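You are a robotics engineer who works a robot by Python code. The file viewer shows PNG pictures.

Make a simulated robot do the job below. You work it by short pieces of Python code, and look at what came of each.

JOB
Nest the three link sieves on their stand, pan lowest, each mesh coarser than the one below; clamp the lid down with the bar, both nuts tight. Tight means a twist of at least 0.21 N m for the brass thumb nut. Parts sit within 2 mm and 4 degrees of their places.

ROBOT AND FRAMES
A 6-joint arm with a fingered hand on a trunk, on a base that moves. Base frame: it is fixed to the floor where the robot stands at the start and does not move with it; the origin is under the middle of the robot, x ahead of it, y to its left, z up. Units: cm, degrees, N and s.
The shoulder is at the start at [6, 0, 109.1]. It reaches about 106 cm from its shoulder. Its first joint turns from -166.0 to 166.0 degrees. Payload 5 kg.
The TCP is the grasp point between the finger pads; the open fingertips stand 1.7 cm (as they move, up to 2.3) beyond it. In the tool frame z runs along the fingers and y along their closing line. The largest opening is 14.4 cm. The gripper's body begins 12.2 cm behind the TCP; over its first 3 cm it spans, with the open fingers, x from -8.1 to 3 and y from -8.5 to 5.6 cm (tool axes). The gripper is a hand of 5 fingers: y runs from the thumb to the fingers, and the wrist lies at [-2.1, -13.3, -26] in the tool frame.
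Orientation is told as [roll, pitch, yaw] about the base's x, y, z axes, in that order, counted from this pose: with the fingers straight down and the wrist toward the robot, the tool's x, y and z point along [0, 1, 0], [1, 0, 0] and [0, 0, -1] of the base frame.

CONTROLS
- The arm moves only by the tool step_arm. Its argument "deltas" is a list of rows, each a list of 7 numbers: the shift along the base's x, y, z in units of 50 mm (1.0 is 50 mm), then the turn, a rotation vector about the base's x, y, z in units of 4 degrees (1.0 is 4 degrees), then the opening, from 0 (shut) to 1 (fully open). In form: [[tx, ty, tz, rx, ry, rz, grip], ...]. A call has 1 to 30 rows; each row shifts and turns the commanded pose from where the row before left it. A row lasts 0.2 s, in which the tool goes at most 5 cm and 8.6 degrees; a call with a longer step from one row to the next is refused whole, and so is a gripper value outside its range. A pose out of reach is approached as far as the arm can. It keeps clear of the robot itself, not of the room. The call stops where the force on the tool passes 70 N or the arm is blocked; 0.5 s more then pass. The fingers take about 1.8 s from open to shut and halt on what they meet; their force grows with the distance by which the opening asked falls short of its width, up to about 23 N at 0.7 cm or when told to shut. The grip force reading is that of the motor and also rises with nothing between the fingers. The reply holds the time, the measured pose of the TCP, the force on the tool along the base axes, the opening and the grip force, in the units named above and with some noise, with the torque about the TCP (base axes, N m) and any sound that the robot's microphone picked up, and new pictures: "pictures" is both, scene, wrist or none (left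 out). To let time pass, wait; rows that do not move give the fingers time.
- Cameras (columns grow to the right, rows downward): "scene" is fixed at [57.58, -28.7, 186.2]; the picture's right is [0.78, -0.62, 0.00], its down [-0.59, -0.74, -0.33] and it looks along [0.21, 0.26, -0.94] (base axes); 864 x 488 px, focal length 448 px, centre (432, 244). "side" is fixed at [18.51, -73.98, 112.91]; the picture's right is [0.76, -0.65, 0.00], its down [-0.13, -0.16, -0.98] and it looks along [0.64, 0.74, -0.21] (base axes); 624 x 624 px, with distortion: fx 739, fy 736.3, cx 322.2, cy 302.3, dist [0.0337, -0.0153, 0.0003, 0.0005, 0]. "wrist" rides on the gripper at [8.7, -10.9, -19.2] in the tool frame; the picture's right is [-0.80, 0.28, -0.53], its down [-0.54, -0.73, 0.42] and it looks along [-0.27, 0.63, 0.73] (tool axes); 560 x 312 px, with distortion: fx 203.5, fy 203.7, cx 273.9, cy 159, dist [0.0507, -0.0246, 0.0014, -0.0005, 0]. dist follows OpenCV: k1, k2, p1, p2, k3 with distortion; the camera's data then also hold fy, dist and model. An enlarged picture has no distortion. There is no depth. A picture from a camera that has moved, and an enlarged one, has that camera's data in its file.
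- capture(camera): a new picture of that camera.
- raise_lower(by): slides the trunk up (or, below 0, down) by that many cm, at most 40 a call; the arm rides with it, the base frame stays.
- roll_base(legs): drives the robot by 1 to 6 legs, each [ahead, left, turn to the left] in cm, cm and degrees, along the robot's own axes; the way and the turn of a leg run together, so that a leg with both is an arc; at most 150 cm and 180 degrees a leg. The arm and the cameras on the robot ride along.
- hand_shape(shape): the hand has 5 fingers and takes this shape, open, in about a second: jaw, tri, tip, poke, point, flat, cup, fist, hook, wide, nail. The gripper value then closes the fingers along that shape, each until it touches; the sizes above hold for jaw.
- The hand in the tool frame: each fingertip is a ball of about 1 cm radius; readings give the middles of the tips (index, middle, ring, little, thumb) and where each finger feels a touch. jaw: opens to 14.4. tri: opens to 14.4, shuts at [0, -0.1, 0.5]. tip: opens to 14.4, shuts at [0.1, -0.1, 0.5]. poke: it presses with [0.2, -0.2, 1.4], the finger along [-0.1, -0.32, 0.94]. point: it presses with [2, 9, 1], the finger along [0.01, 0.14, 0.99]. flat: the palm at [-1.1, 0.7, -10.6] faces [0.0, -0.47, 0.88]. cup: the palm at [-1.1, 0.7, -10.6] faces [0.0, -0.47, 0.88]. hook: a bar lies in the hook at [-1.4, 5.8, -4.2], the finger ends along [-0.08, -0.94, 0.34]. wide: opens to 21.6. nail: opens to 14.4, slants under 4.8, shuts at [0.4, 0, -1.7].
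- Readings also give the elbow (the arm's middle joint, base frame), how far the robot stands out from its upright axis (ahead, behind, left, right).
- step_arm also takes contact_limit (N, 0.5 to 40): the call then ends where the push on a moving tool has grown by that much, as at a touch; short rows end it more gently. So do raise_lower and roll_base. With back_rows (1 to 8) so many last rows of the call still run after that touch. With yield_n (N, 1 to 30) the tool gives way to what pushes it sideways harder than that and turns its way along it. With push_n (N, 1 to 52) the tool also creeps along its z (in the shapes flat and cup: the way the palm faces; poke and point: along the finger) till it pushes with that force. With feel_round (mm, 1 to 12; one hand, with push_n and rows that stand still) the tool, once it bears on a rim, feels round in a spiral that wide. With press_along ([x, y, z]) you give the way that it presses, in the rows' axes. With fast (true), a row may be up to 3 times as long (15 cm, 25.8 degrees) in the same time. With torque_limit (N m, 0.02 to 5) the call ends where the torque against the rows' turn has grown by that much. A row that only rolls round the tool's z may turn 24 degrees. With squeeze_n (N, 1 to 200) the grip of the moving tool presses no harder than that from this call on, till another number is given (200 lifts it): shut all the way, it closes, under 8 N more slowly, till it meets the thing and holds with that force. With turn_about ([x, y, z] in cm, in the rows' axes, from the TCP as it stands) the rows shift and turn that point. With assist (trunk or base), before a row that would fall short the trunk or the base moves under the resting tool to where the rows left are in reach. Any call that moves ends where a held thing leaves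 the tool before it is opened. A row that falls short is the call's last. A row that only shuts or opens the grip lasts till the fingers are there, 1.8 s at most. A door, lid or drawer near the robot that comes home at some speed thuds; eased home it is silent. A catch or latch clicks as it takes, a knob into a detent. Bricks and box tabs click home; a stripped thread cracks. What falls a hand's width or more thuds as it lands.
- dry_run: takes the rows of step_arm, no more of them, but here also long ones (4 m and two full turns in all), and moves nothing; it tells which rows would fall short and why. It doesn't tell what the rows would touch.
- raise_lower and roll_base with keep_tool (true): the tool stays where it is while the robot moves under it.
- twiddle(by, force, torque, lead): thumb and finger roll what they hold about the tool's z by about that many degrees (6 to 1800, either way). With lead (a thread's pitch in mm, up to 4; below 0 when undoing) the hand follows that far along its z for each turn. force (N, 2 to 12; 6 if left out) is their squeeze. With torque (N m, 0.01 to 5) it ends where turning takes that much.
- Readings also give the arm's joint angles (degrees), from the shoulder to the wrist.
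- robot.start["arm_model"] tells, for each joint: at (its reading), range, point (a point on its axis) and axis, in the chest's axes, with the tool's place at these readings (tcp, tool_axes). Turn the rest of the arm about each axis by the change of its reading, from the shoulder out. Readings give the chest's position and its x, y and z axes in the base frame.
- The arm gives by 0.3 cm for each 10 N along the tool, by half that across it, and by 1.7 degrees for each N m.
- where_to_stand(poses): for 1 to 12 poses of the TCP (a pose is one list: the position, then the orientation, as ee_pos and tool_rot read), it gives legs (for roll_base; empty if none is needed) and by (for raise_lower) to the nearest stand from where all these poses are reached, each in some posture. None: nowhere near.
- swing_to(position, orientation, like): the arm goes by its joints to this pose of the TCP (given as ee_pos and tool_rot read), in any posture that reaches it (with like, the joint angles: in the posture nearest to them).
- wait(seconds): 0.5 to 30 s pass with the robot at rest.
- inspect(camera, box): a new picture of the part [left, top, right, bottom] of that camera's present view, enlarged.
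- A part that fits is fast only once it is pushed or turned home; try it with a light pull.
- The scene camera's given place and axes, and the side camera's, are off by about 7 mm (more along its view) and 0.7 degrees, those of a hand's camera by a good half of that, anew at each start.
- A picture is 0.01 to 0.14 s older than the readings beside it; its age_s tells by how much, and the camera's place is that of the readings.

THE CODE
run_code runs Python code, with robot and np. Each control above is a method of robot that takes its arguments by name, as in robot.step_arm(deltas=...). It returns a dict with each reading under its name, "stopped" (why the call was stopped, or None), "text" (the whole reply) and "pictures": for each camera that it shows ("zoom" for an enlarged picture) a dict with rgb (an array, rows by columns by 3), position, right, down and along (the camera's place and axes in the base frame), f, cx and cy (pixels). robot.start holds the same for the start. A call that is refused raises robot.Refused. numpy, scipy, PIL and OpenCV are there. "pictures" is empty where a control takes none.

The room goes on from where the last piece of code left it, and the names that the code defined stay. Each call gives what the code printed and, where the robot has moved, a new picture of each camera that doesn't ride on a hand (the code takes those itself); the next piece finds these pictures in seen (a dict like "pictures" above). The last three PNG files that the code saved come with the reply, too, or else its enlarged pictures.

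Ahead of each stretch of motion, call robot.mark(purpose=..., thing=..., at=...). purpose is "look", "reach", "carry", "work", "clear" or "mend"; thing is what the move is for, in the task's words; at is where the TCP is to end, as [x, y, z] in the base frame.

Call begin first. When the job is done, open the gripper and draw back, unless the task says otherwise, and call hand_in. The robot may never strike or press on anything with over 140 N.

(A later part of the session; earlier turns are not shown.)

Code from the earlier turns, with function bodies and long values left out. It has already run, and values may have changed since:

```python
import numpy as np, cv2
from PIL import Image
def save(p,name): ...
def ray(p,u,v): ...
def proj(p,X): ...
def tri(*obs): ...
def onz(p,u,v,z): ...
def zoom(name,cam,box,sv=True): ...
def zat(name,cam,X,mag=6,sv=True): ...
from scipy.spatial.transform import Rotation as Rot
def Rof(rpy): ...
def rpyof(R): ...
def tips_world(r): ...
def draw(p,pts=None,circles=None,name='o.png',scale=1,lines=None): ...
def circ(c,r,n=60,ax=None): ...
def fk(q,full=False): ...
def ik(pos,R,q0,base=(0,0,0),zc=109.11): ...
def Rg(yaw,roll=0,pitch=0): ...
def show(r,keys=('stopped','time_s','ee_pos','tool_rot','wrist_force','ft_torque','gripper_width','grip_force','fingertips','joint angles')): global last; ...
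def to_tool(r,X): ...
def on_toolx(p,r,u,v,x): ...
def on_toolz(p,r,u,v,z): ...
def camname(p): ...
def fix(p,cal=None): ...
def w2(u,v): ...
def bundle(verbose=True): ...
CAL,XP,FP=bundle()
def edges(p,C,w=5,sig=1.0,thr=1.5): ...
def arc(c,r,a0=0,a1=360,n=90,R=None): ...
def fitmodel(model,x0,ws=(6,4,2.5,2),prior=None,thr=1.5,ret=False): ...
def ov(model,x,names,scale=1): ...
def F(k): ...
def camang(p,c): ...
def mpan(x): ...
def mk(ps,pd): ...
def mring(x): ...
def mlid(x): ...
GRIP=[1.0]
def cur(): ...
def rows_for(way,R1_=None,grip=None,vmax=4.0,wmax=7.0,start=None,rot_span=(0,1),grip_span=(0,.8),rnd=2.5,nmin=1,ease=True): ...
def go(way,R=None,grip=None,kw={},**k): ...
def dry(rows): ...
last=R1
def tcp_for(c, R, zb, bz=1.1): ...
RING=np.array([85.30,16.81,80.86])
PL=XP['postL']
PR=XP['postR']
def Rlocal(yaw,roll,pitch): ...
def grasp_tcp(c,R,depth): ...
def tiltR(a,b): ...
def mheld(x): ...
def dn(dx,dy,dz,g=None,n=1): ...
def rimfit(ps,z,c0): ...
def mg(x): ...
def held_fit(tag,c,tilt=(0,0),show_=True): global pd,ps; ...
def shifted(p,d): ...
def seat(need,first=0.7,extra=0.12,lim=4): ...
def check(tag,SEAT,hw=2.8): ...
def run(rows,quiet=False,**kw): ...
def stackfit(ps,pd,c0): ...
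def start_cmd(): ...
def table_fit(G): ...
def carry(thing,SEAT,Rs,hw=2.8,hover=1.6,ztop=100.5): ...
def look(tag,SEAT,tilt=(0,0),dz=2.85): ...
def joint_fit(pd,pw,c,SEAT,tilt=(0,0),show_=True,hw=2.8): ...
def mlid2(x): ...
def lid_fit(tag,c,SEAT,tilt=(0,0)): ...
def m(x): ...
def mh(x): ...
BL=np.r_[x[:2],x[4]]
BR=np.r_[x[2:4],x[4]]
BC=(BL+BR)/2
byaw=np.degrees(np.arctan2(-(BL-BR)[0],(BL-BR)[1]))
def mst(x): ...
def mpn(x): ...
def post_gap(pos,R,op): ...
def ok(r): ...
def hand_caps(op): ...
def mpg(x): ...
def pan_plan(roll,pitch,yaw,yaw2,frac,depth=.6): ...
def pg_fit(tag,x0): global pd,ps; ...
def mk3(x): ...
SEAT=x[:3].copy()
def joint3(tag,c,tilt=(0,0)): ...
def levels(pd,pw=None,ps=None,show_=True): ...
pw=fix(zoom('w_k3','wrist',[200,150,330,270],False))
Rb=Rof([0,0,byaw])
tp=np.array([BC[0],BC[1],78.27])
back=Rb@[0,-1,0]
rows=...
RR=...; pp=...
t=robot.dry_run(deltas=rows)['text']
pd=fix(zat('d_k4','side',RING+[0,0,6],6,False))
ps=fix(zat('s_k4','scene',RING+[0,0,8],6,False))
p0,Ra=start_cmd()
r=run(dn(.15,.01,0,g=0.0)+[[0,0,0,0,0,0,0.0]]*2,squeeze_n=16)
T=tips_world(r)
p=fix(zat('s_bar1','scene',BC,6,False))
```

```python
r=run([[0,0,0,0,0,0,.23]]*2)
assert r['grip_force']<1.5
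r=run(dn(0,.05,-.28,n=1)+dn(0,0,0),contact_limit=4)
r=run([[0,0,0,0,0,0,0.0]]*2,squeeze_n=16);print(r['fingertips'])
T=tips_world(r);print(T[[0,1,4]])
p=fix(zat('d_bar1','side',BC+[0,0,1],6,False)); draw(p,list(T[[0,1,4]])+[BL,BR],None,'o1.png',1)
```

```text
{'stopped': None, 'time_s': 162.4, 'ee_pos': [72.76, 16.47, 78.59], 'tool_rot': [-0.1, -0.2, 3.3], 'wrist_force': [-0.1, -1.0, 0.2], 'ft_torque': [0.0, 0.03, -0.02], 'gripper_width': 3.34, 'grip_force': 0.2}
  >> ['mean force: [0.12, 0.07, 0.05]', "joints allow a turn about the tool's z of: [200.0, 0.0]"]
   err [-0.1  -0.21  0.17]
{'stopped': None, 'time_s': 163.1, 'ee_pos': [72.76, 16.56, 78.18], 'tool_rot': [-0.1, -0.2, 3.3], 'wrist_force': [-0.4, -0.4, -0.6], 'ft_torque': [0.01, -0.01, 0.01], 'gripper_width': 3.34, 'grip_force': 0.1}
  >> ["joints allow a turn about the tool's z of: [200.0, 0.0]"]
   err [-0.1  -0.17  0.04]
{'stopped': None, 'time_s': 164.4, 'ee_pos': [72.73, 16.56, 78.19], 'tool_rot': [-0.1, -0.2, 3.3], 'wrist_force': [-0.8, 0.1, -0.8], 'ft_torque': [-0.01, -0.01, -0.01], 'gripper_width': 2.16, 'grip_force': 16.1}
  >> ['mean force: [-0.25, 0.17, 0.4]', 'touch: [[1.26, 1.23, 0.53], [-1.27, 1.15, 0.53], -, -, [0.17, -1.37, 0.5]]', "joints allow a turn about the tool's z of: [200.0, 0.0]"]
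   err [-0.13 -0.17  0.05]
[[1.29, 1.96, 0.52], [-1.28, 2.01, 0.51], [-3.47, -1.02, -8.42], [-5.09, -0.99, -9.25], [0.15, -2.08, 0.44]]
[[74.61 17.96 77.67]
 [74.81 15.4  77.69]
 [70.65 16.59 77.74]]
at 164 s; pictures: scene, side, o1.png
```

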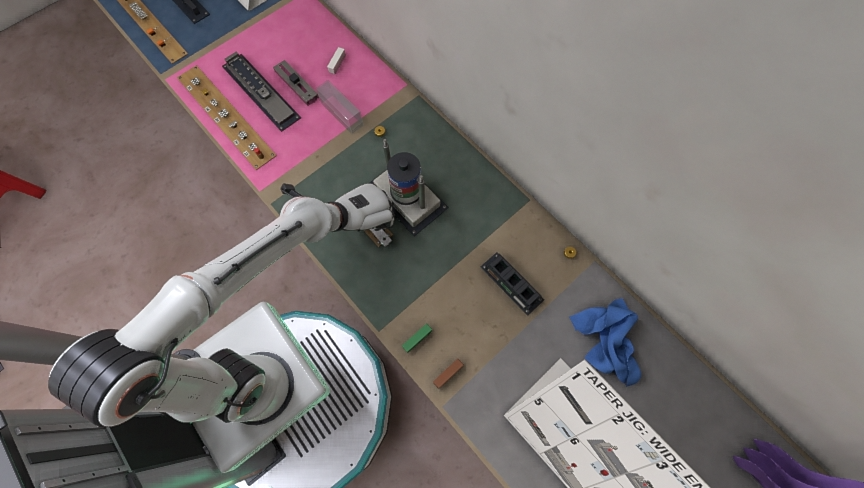

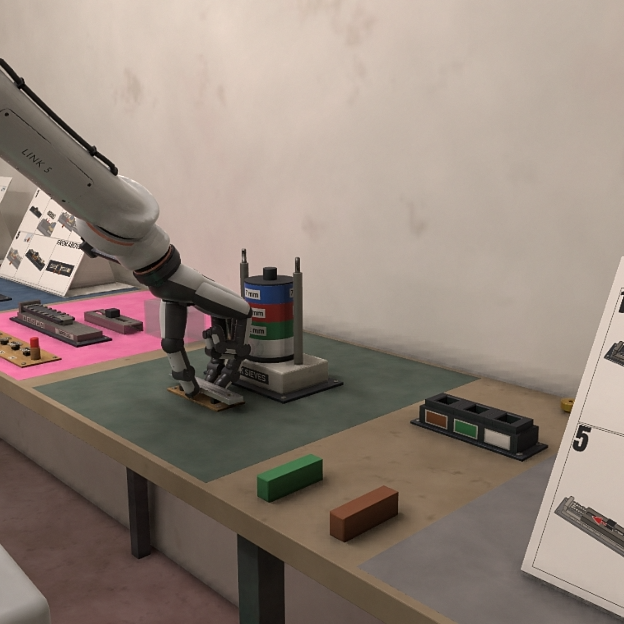

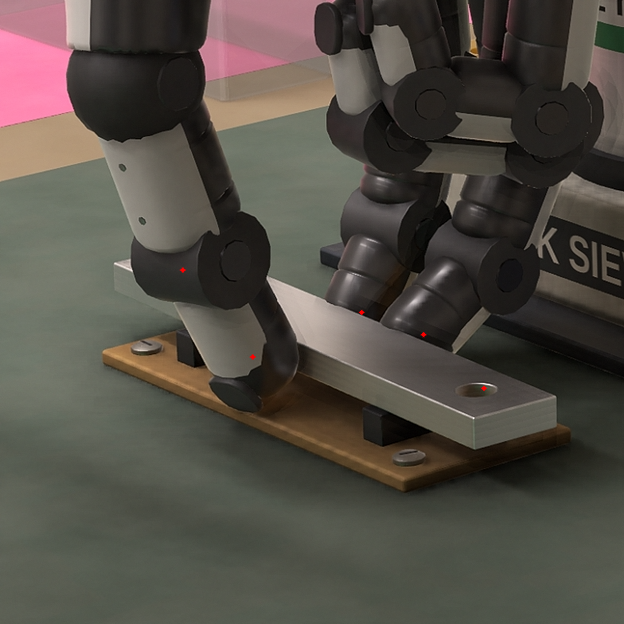

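```python
def seg(a,b,n=30):
    a=np.array(a,float);b=np.array(b,float);t=np.linspace(0.04,.96,n)[:,None];P_=a+(b-a)*t
    return np.stack([P_,P_+(b-a)*1e-3],1)
BW,BLEN,BT,HD=1.18,8.03,.78,6.42
def barR(x): return Rot.from_euler('xyz',x[3:6],degrees=True).as_matrix()
def bp(x,l): return x[:3]+barR(x)@np.array(l,float)
def bar_curves(x,pd=None,pw=None,ps=None):
    o=[];R=barR(x)
    if pd is not None:
        o+=[(pd,arc(bp(x,[0,-HD,0]),.48,n=30,R=R)),(pd,seg(bp(x,[-BW,-BLEN,0]),bp(x,[BW,-BLEN,0]),15)),(pd,seg(bp(x,[-BW,-BLEN,-BT]),bp(x,[BW,-BLEN,-BT]),15)),
            (pd,seg(bp(x,[-BW,-BLEN,0]),bp(x,[-BW,-1.5,0]))),(pd,seg(bp(x,[-BW,-BLEN,-BT]),bp(x,[-BW,-1.5,-BT]))),(pd,seg(bp(x,[BW,-BLEN,0]),bp(x,[BW,-3,0]))),
            (pd,seg(bp(x,[-BW,-BLEN,0]),bp(x,[-BW,-BLEN,-BT]),8)),(pd,seg(bp(x,[BW,-BLEN,0]),bp(x,[BW,-BLEN,-BT]),8)),(pd,seg(bp(x,[-BW,BLEN,0]),bp(x,[-BW,BLEN,-BT]),8)),(pd,seg(bp(x,[-BW,BLEN,-BT]),bp(x,[-BW,6.5,-BT]),10))]
    if pw is not None:
        o+=[(pw,arc(bp(x,[0,HD,0]),.48,n=30,R=R)),(pw,seg(bp(x,[-BW,BLEN,0]),bp(x,[BW,BLEN,0]),15)),(pw,seg(bp(x,[-BW,BLEN,0]),bp(x,[-BW,1.5,0]))),(pw,seg(bp(x,[BW,BLEN,0]),bp(x,[BW,2.5,0])))]
    if ps is not None:
        o+=[(ps,arc(bp(x,[0,-HD,0]),.48,n=30,R=R)),(ps,seg(bp(x,[-BW,-BLEN,0]),bp(x,[BW,-BLEN,0]),15)),(ps,seg(bp(x,[-BW,-BLEN,0]),bp(x,[-BW,-4.5,0]),15)),(ps,seg(bp(x,[BW,-BLEN,0]),bp(x,[BW,-5,0]),15))]
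    return o
pd=F('d_bar1');pw=fix(zoom('w_bar1','wrist',[180,130,350,280],False));ps=fix(zat('s_bar1','scene',BC,6,False))
xb0,e_,n_=fitmodel(lambda x:bar_curves(x,pd,None,ps),np.r_[BC+[-.05,0,0],0,0,2.3],ws=(6,4,2,2),prior=[.3,.3,.05,.5,.5,2]);print(xb0,e_,n_)
p0,Ra=cur();HB=(xb0[:3]-p0)@Ra;RB=Ra.T@barR(xb0);print(HB)
PC=(PL+PR)/2;pyaw=3.43
Rt=Rot.from_euler('z',pyaw-xb0[5],degrees=True).as_matrix()@Ra
tgt=np.array([PC[0],PC[1],96.52+.6+BT])-Rt@HB;print(tgt,rpyof(Rt))
robot.mark(purpose='carry',thing='bar',at=(tgt-[0,0,2.9]).round(2).tolist())
p0,Ra=start_cmd()
rows=rows_for([p0+[-.3,0,2],p0+[-1.2,0,8],[p0[0]-.5,p0[1],100.3],[tgt[0],tgt[1],100.3],tgt],Rt,0.0,start=(p0,Ra),rnd=3,vmax=3.2)
print(p0+np.cumsum(np.array(rows)[:,:3]*5,0))
t=robot.dry_run(deltas=rows)['text'];assert 'every row is in reach' in t,t
r=ok(run(rows))
p0,Ra=cur();xpred=np.r_[p0+Ra@HB,Rot.from_matrix(Ra@RB).as_euler('xyz',degrees=True)];print(xpred)
pd=fix(zat('d_bar2','side',PC+[0,0,.5],6,False));pw=fix(zoom('w_bar2','wrist',[190,140,320,250],False));ps=fix(zat('s_bar2','scene',PC,6,False))
M=bar_curves(xpred,pd,pw,ps)
for p,n,s in ((pd,'o1.png',2),(ps,'o2.png',1),(pw,'o3.png',2)): draw(p,None,[C[:,0] for q,C in M if q is p],n,s)
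```

```text
[72.73 16.64 78.07  0.22  0.82  1.9 ] 0.47 265
[0.08 0.   0.12]
[85.28 16.69 98.02] [-0.1  -0.2   4.83]
[[ 72.56  16.54  79.51]
 [ 72.18  16.54  82.03]
 [ 71.77  16.54  85.19]
 [ 71.67  16.54  88.38]
 [ 71.82  16.54  91.57]
 [ 71.97  16.54  94.76]
 [ 72.17  16.54  97.94]
 [ 74.17  16.56 100.17]
 [ 77.34  16.6  100.3 ]
 [ 80.53  16.64 100.3 ]
 [ 83.72  16.67 100.21]
 [ 85.28  16.69  99.08]
 [ 85.28  16.69  98.02]]
{'stopped': None, 'time_s': 167.9, 'ee_pos': [85.37, 16.62, 97.86], 'tool_rot': [-0.1, -0.1, 4.6], 'wrist_force': [-0.1, -0.6, -0.9], 'ft_torque': [-0.02, 0.03, -0.01], 'gripper_width': 2.05, 'grip_force': 16.3}
  >> ['touch: [[1.33, 1.15, 0.47], [-1.23, 1.13, 0.48], -, -, [0.07, -1.17, 0.35]]', "joints allow a turn about the tool's z of: [100.0, -110.0]"]
   err [-0.02 -0.27 -0.05]
[85.37 16.7  97.74  0.22  0.92  3.2 ]
at 168 s; pictures: scene, side, o1.png, o2.png, o3.png
```

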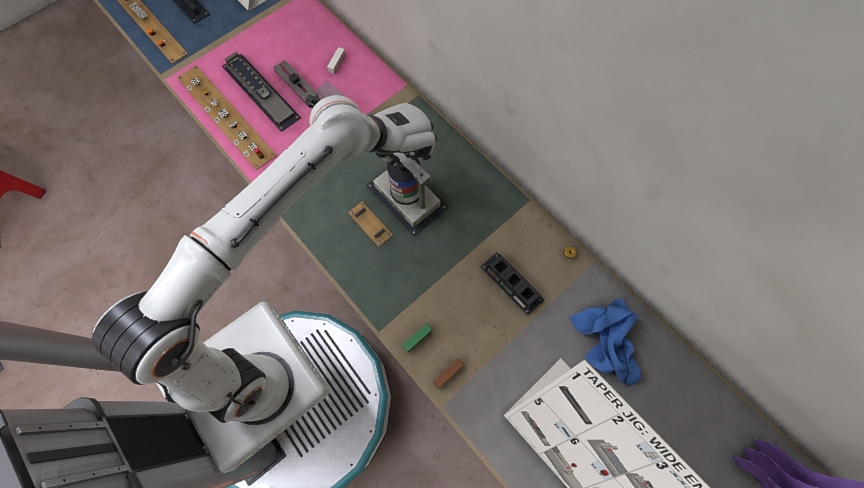

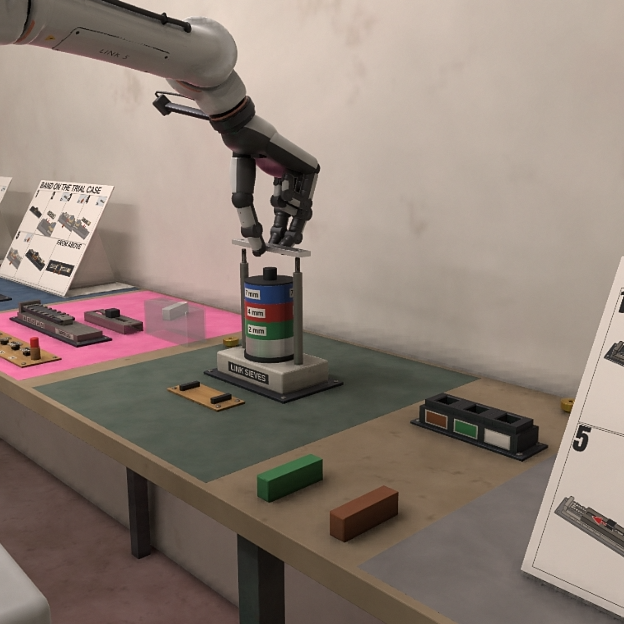

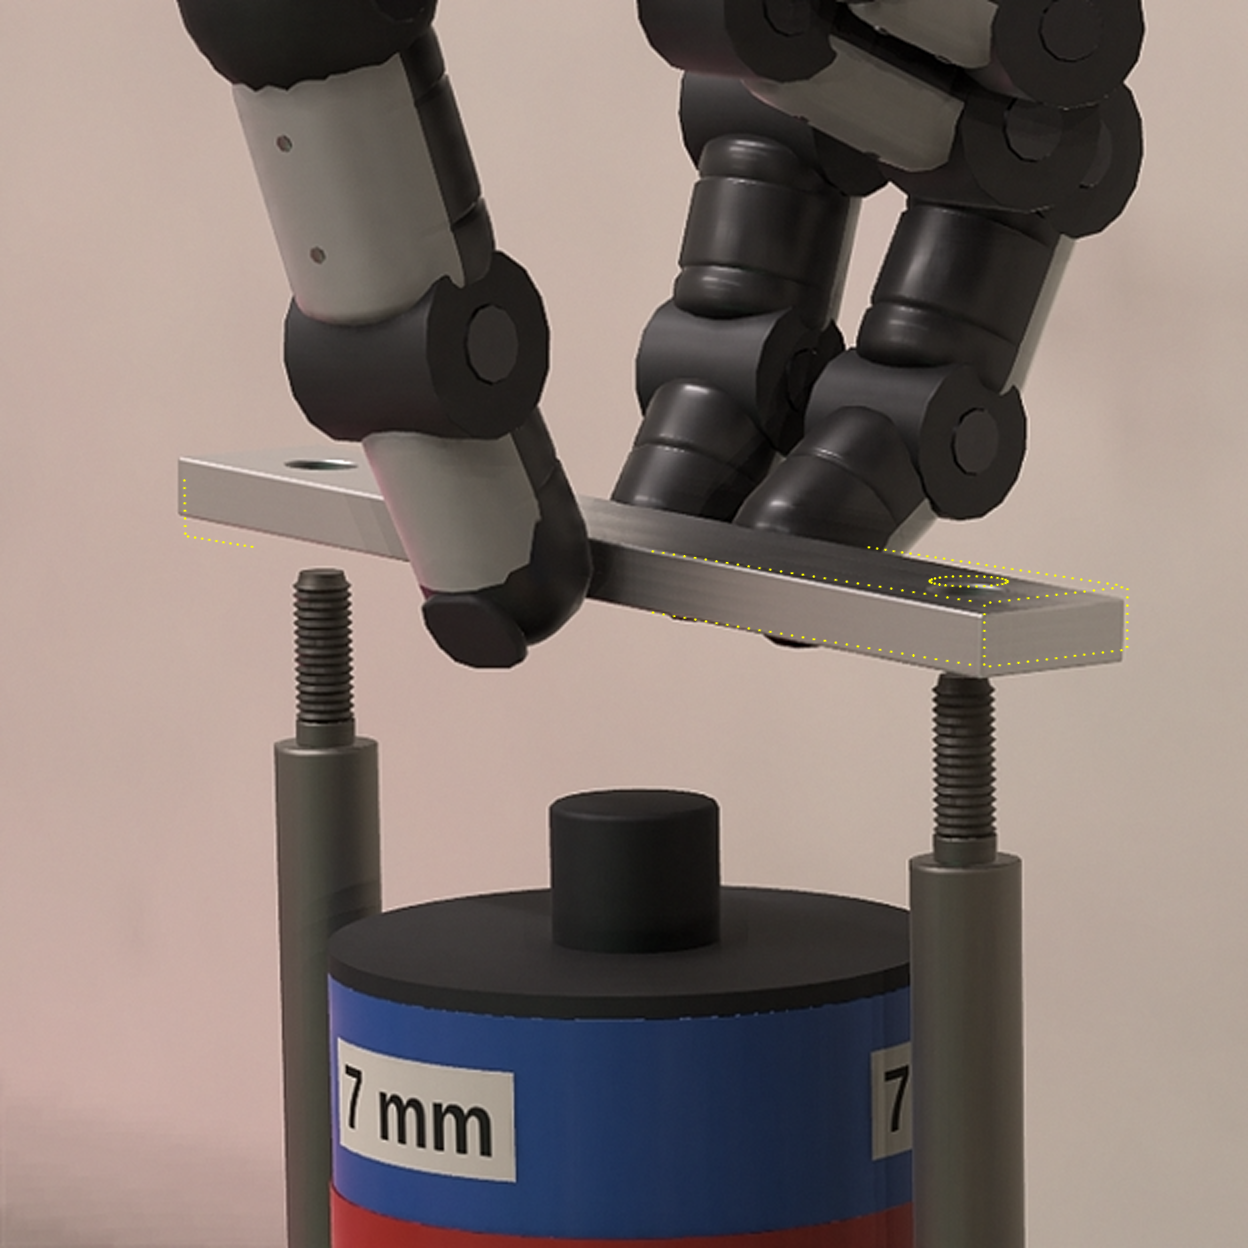

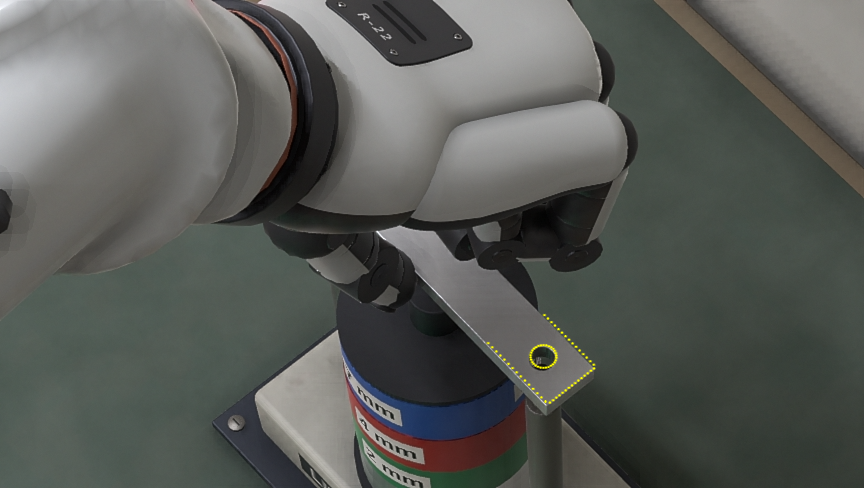

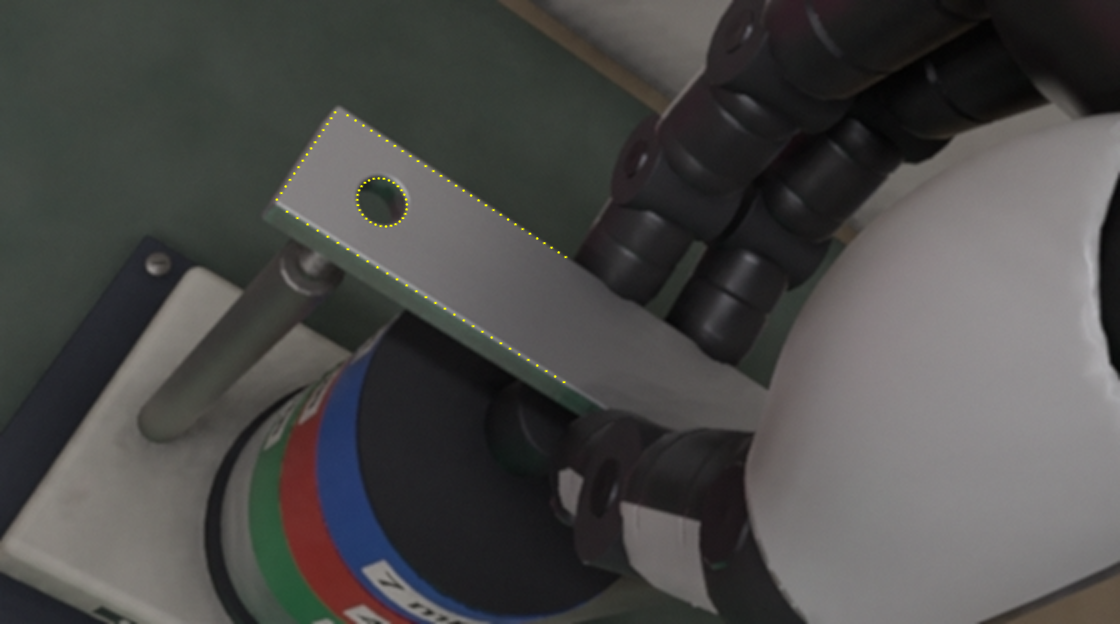

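```python
def sil(p,c,r,z0,z1,n=20):
    a=np.radians(camang(p,c));d_=np.linalg.norm((p['position']-c)[:2]);h=np.arccos(r/d_);o=[]
    for s in (1,-1):
        e=np.array([c[0]+r*np.cos(a+s*h),c[1]+r*np.sin(a+s*h),0]);o.append((p,seg(e+[0,0,z0],e+[0,0,z1],n)))
    return o
# posts, from pictures in which they are free
pa,pb=F('s_p6'),F('d_posts')
def mposts(x):
    o=[]
    for c in (np.r_[x[0:2],0],np.r_[x[2:4],0]):
        o+=sil(pb,c,x[4],88,93.9)+sil(pa,c,x[4],87,93.5)+[(pa,arc(np.r_[c[:2],x[5]],x[6],n=24))]
    return o
xp,e_,n_=fitmodel(mposts,np.r_[PL[:2],PR[:2],.7,96.52,.3],ws=(3,2,1.5),prior=[1,1,1,1,1,.03,1]);print('posts',xp.round(3),e_,np.linalg.norm(xp[:2]-xp[2:4]))
PL=np.r_[xp[:2],96.52];PR=np.r_[xp[2:4],96.52];PC=(PL+PR)/2;pyaw=np.degrees(np.arctan2(-(PL-PR)[0],(PL-PR)[1]));print(PC,pyaw)
def bar_fit(tag,x0,new=True):
    global pd,pw,ps
    if new: pd=fix(zat('d_'+tag,'side',PC+[0,0,.5],6,False));pw=fix(zoom('w_'+tag,'wrist',[190,140,320,250],False));ps=fix(zat('s_'+tag,'scene',PC,6,False))
    def m(x):
        w=shifted(pw,np.r_[x[6:8],0]);return bar_curves(x,pd,w,ps)+sil(w,PL,xp[4],82,93)
    x,e_,n_=fitmodel(m,np.r_[x0,0,0],ws=(5,3,2,1.5),prior=[.3,.3,.3,2,2,2,.15,.15]);print('bar',x,e_,n_)
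    hl,hr=bp(x,[0,HD,-BT]),bp(x,[0,-HD,-BT]);print('hole L - stud',hl-PL,'hole R - stud',hr-PR,'yaw off',round(x[5]-pyaw,2))
    M=m(x);w=M[-1][0]
    for p,n,s in ((pd,'o1.png',2),(ps,'o2.png',1),(w,'o3.png',2)): draw(p,None,[C[:,0] for q,C in M if q is p],n,s)
    return x
xb1=bar_fit('bar2',xpred+[-.05,0,.05,1.6,0,0],False)
```

```text
posts [84.93 23.23 85.69 10.39  0.69 96.52  0.3 ] 0.25 12.857549380479162
[85.31 16.81 96.52] 3.388416203017743
bar [85.3  16.7  97.81  1.72  1.07  3.38  0.04 -0.04] 0.27 404
hole L - stud [-0.02 -0.1   0.7 ] hole R - stud [-0.03 -0.07  0.32] yaw off -0.01
at 168 s; pictures: o1.png, o2.png, o3.png
```

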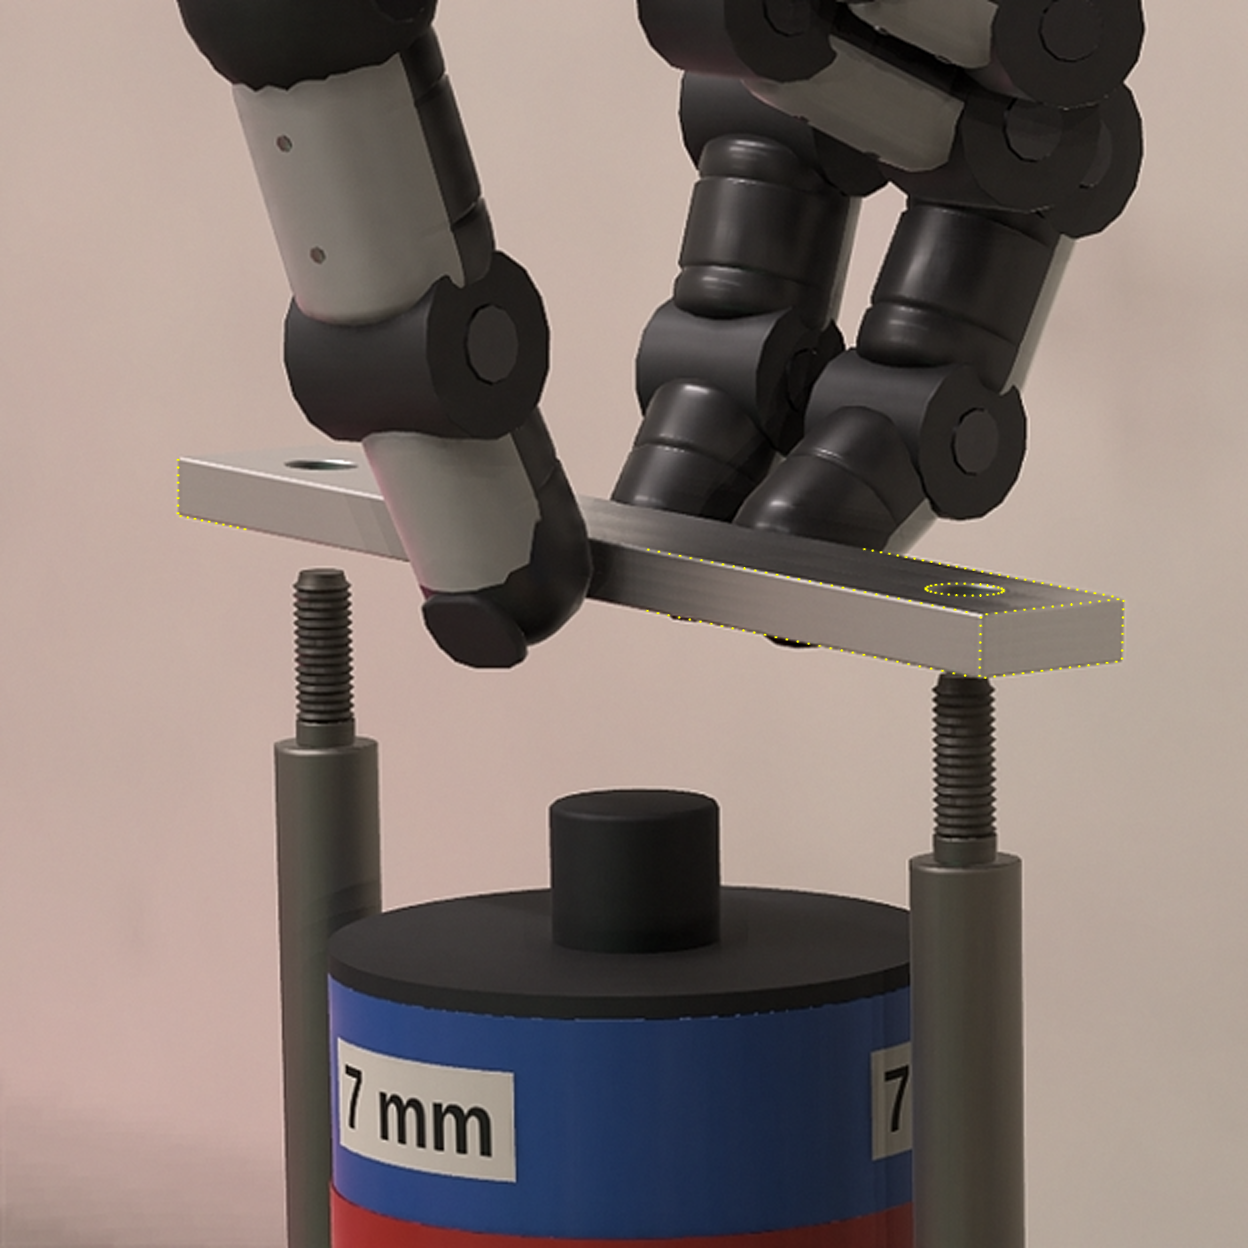

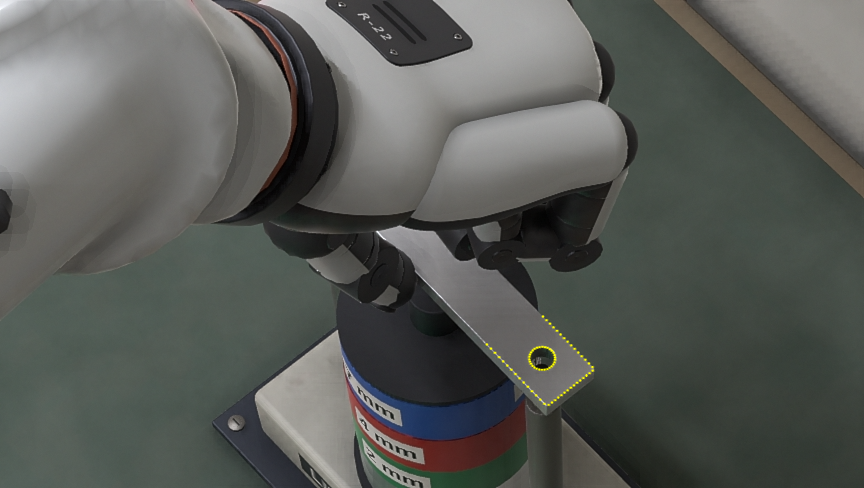

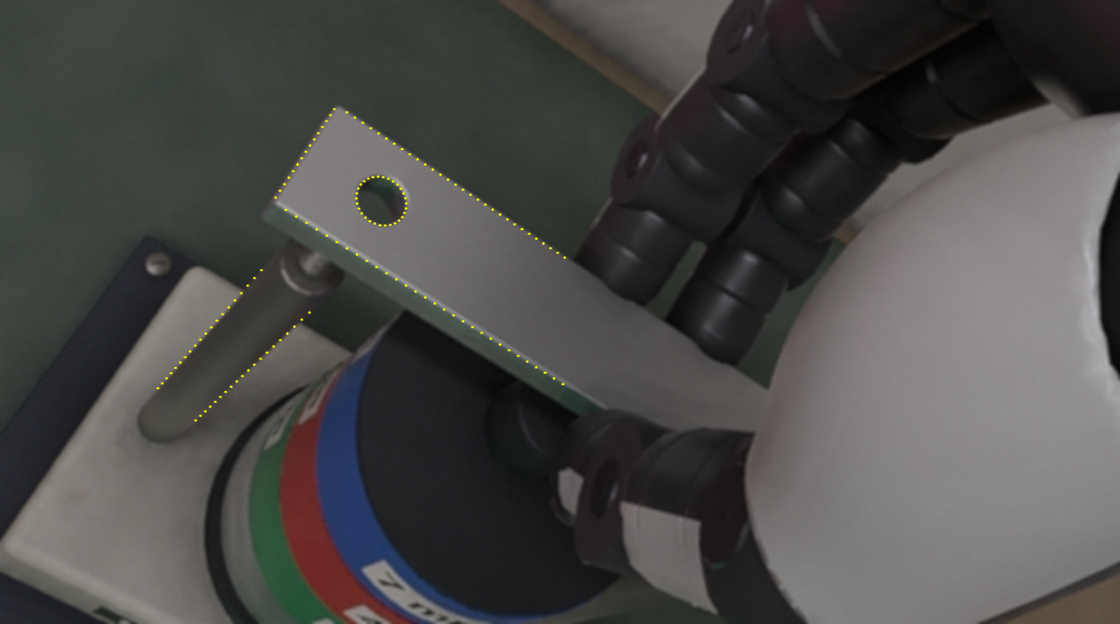

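```python
z0=last['ee_pos'][2]
rows=[[.05/5,0.0,-.1/5,-1.6/4,-.9/4,0,0]]+dn(0,0,-1.0,n=5)+dn(0,0,-1.95,n=6)
r=run(rows,contact_limit=4);print('sank',z0-r['ee_pos'][2])
pd=fix(zat('d_bar3','side',PC+[0,0,-1],6,False));Image.fromarray(pd['rgb']).resize((1248,1248),Image.BICUBIC).save('o1.png')
zat('s_bar3','scene',PC,6)
```

```text
{'stopped': "stopped in row 12: the force on the tool changed by as much as was asked; the commanded pose now lies on the row's line, as far along as the tool got", 'time_s': 171.1, 'ee_pos': [85.33, 16.68, 94.94], 'tool_rot': [-1.8, -1.0, 4.8], 'wrist_force': [-1.0, -0.2, 1.1], 'ft_torque': [0.03, 0.01, 0.0], 'gripper_width': 2.03, 'grip_force': 15.7}
  >> ['touch: [[1.24, 1.19, 0.51], [-1.16, 1.08, 0.45], -, -, [-0.04, -1.29, 0.4]]', "joints allow a turn about the tool's z of: [110.0, -120.0]", "stopped in row 12: the force on the tool changed by as much as was asked; the commanded pose now lies on the row's line, as far along as the tool got"]
sank 2.9200000000000017
at 171 s; pictures: scene, side, o1.png, s_bar3.png
```

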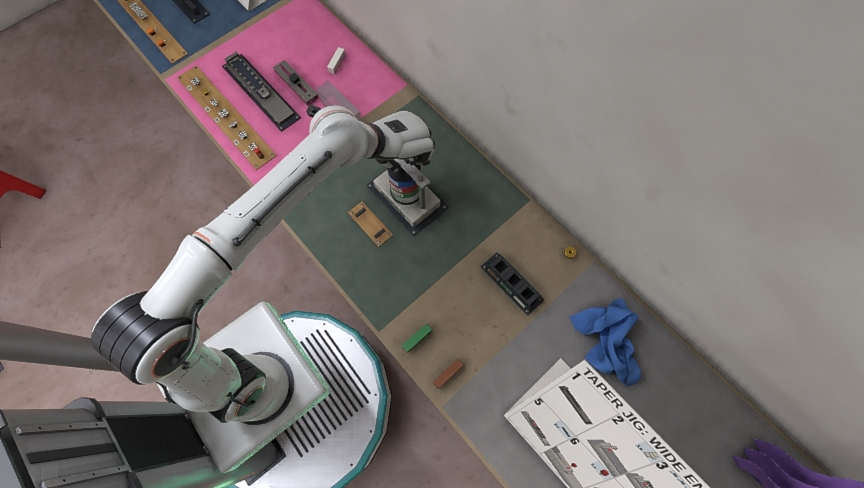

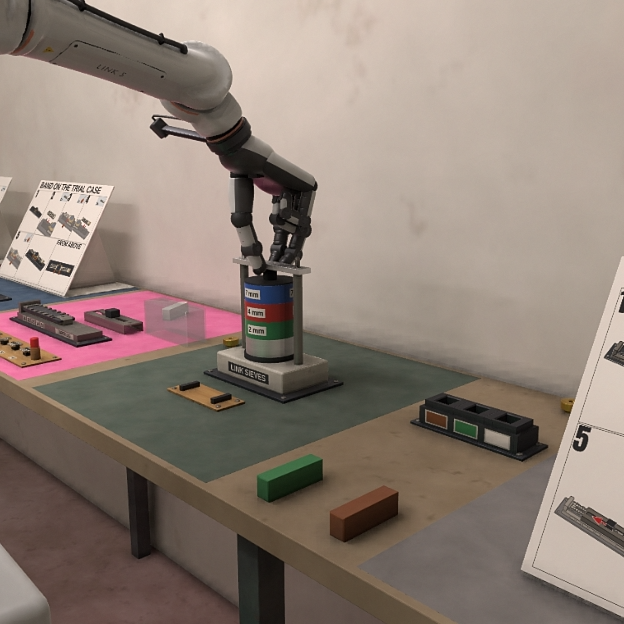

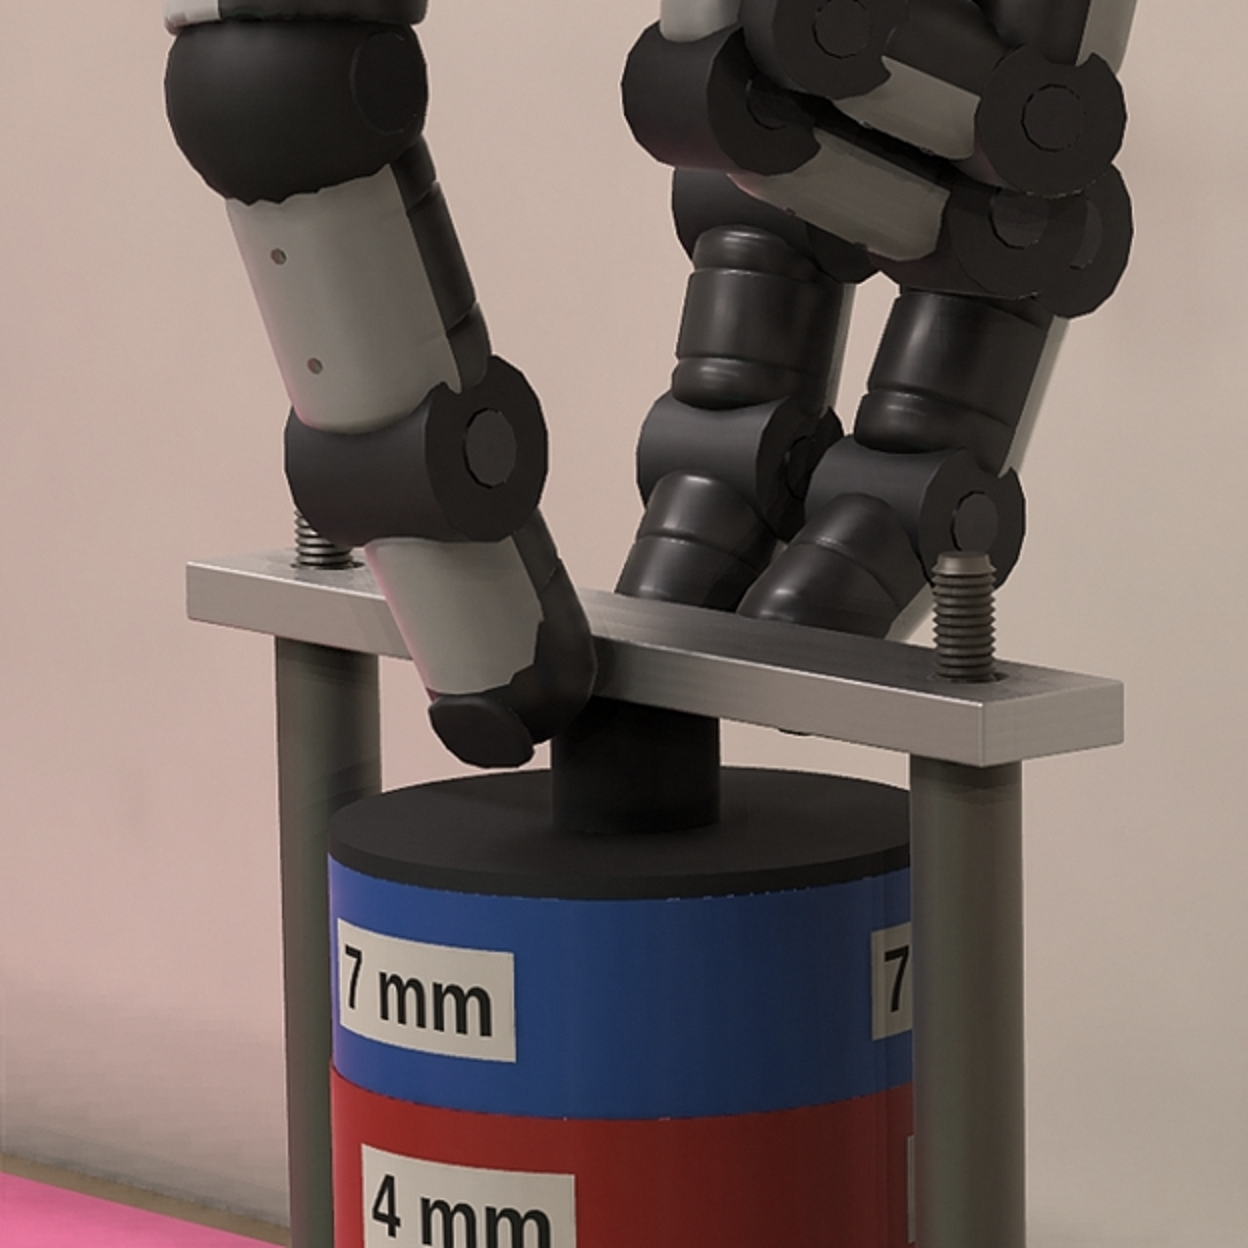

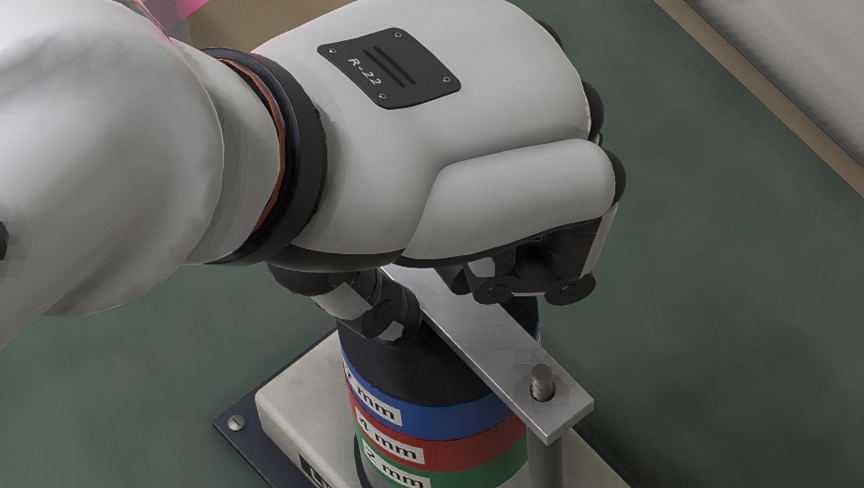

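```python
p0,Ra=cur()
robot.mark(purpose='clear',thing='bar',at=[85.3,16.7,99.5])
r=ok(run([[0,0,0,0,0,0,.38]]*2));assert r['grip_force']<1 and r['gripper_width']>4.5
Rn=Rof([0,0,3.4])
r=ok(run(rows_for([[85.3,16.7,99.8]],Rn,.38,vmax=2.0,start=(p0,Ra))))
robot.mark(purpose='reach',thing='left brass thumb nut',at=[91.44,37.68,77.9])
r=robot.hand_shape(shape='tip');show(r);GRIP[0]=1.0
# thread pitch
p=F('d_posts');g=p['rgb'].astype(float).mean(2)
for u,v0,v1,P_ in [(161,212,275,PL),(482,263,333,PR)]:
    s=g[v0:v1,u-5:u+6].mean(1);s=(s-s.mean())*np.hanning(len(s));fq=np.linspace(.1,.35,2000);A=np.abs(np.exp(-2j*np.pi*np.outer(fq,np.arange(len(s))))@s)
    pxcm=abs(proj(p,P_-[0,0,.5])[0,1]-proj(p,P_-[0,0,1.5])[0,1]);print('pitch mm',10/fq[A.argmax()]/pxcm)
ps,pd=fix(zat('s_n1','scene',XP['nut1'],6,False)),fix(zat('d_n1','side',XP['nut1'],6,False))
im=Image.fromarray(ps['rgb']).crop((372,200,492,290)).resize((960,720),Image.BICUBIC);im.save('o1.png')
im=Image.fromarray(F('d_nut1')['rgb']).crop((250,290,390,395)).resize((1120,840),Image.BICUBIC);im.save('o2.png')
zat('d_h5','side',np.array(r['ee_pos'])+[0,0,4],3.5)
```

```text
{'stopped': None, 'time_s': 173.0, 'ee_pos': [85.34, 16.68, 94.92], 'tool_rot': [-1.8, -1.0, 4.8], 'wrist_force': [0.2, -0.2, 0.3], 'ft_torque': [-0.03, 0.01, 0.0], 'gripper_width': 5.57, 'grip_force': 0.0}
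  >> ['mean force: [0.1, -0.26, 0.46]', "joints allow a turn about the tool's z of: [110.0, -120.0]"]
   err [ 0.01  0.   -0.02]
{'stopped': None, 'time_s': 174.1, 'ee_pos': [85.42, 16.87, 99.84], 'tool_rot': [0.1, 0.2, 3.6], 'wrist_force': [-0.5, 0.3, 0.1], 'ft_torque': [0.01, 0.01, 0.0], 'gripper_width': 5.57, 'grip_force': 0.2}
  >> ["joints allow a turn about the tool's z of: [90.0, -110.0]"]
   err [0.12 0.17 0.04]
{'stopped': None, 'time_s': 175.0, 'ee_pos': [85.46, 16.86, 99.88], 'tool_rot': [0.0, 0.1, 3.6], 'wrist_force': [0.2, -0.3, 1.1], 'ft_torque': [0.0, -0.01, -0.01], 'gripper_width': 13.4, 'grip_force': 0.1, 'fingertips': [[0.05, 7.6, 0.44], [-1.24, -0.45, -6.24], [-3.52, -1.02, -7.95], [-5.17, -1.14, -8.77], [0.01, -8.07, 0.35]], 'joint angles': [-16.6, 3.6, 0.0, 89.3, -26.3, 60.0, 0.9]}
pitch mm 1.2553742376584371
pitch mm 1.2547236284490166
at 175 s; pictures: scene, side, o1.png, o2.png, d_h5.png
```

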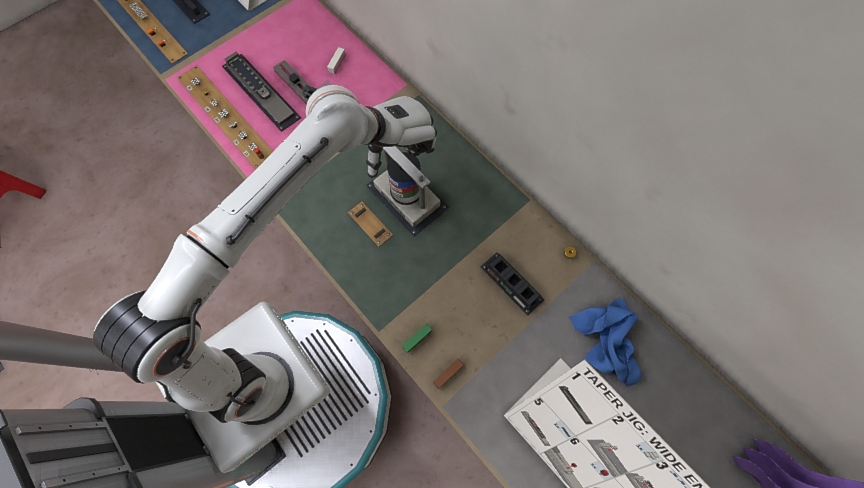

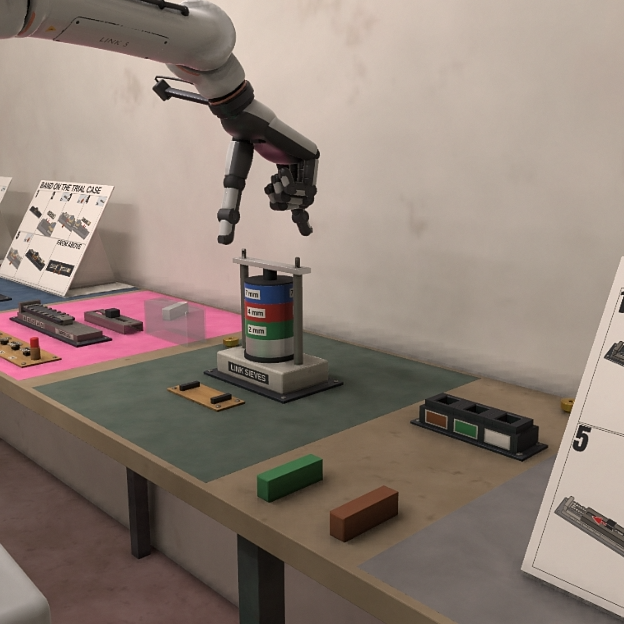

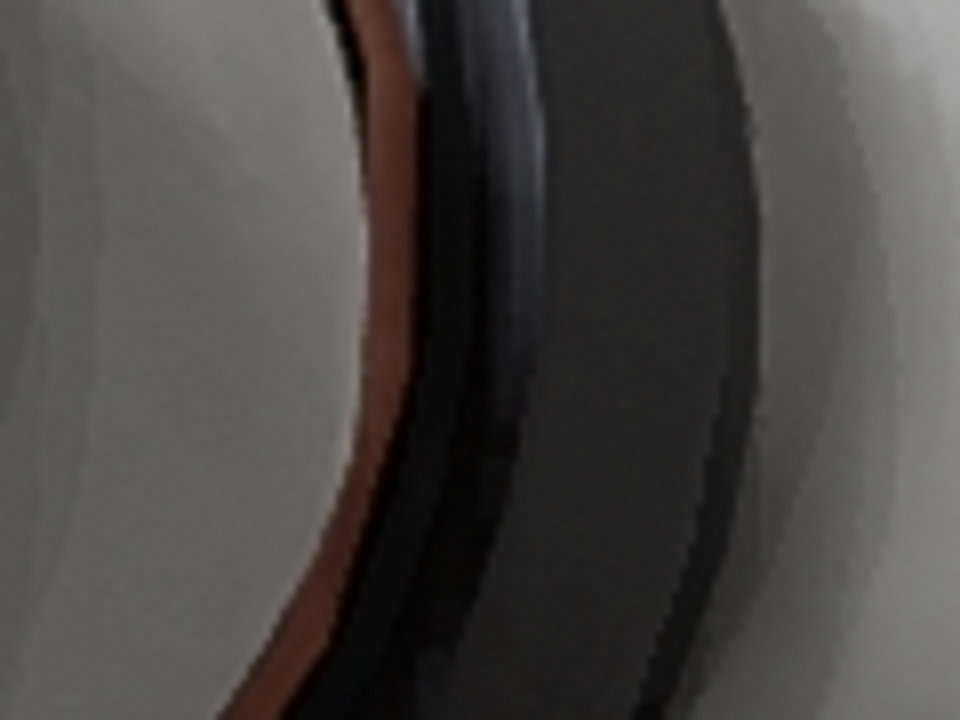

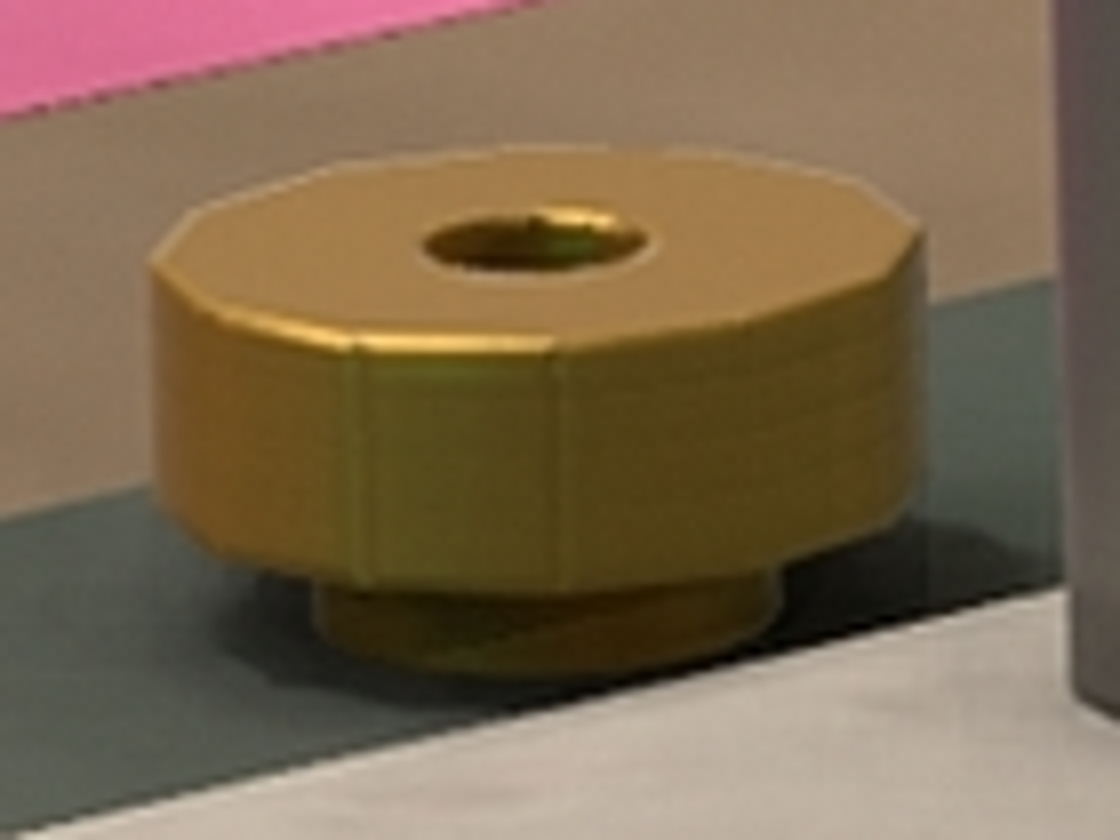

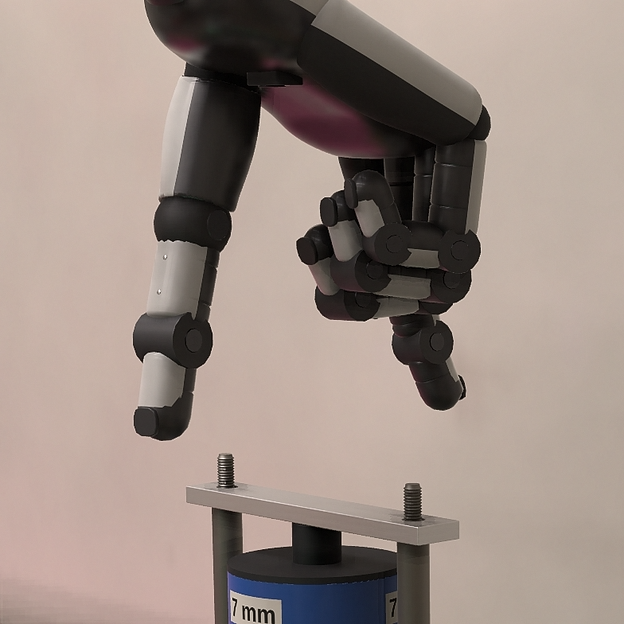

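```python
def gon(c,Rr,phi,R=None,ks=range(12),n=5):
    V=[np.array([Rr*np.cos(np.radians(phi+30*k)),Rr*np.sin(np.radians(phi+30*k)),0]) for k in range(13)]
    if R is not None: V=[R@v for v in V]
    return np.concatenate([seg(c+V[k%12]*.9+V[k%12+1]*.1,c+V[k%12]*.1+V[k%12+1]*.9,n) for k in ks])
def near(phi,a,half): return [k for k in range(12) if abs((phi+30*k+15-a+180)%360-180)<half]
def nutfit(pics,c0,low=None):
    best=[]
    for phi0 in range(0,30,5):
        def m(x):
            c=x[:3];o=[]
            for p in pics:
                a=camang(p,c0);o+=[(p,gon(c,x[3],x[4])),(p,arc(c,x[5],n=24))]
                if low is not None and p is low: o+=[(p,gon(c-[0,0,x[6]],x[3],x[4],ks=near(phi0,a,70))),(p,arc(c-[0,0,x[7]],x[8],a-70,a+70,20))]
            return o
        x,e_,n_=fitmodel(m,np.r_[c0,1.42,phi0,.42,.92,1.5,.85],ws=(4,2.5,1.5),prior=[.3,.3,.05,.1,20,.05,.1,.1,.1]);best.append((e_,n_,x,m))
    for b in best: print(b[0],b[1],b[2])
    b=min(best,key=lambda b:b[0]/b[1]);return b[2],b[3]
pa,pb=F('s_stand'),F('d_nut1')
x1,m1=nutfit([pa,pb],XP['nut1'],pb)
q=dict(pb);draw(pb,None,[C[:,0] for p,C in m1(x1) if p is pb],'t.png',5);Image.open('t.png').crop((1250,1450,1950,1975)).save('o1.png')
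pa=fix(zat('s_n2','scene',XP['nut2'],6,False));pb=fix(zat('d_n2','side',XP['nut2'],6,False))
x2,m2=nutfit([pa],XP['nut2'])
draw(pa,None,[C[:,0] for p,C in m2(x2) if p is pa],'o2.png',1);save(pb,'o3.png')
```

```text
0.3 194 [91.41 37.73 77.54  1.49 -1.07  0.41  0.98  1.47  0.87]
0.31 200 [91.41 37.73 77.54  1.49 -1.3   0.41  0.98  1.47  0.87]
0.33 198 [91.41 37.73 77.54  1.49  1.37  0.41  0.98  1.47  0.87]
0.3 195 [91.42 37.74 77.54  1.51 21.89  0.41  0.97  1.47  0.88]
0.33 199 [91.4  37.73 77.54  1.49 29.79  0.41  0.98  1.47  0.87]
0.3 194 [91.41 37.73 77.54  1.48 28.69  0.41  0.98  1.47  0.87]
0.15 93 [108.33 -22.19  77.59   1.51   5.6    0.43   0.92   1.5    0.85]
0.06 93 [108.33 -22.18  77.59   1.51   5.67   0.43   0.92   1.5    0.85]
0.21 93 [108.33 -22.19  77.59   1.51   5.47   0.43   0.92   1.5    0.85]
0.14 93 [108.33 -22.19  77.59   1.51   5.78   0.43   0.92   1.5    0.85]
0.31 93 [108.33 -22.19  77.59   1.52  14.46   0.42   0.92   1.5    0.85]
0.14 93 [108.33 -22.18  77.59   1.51  34.85   0.43   0.92   1.5    0.85]
at 175 s; pictures: o1.png, o2.png, o3.png
```

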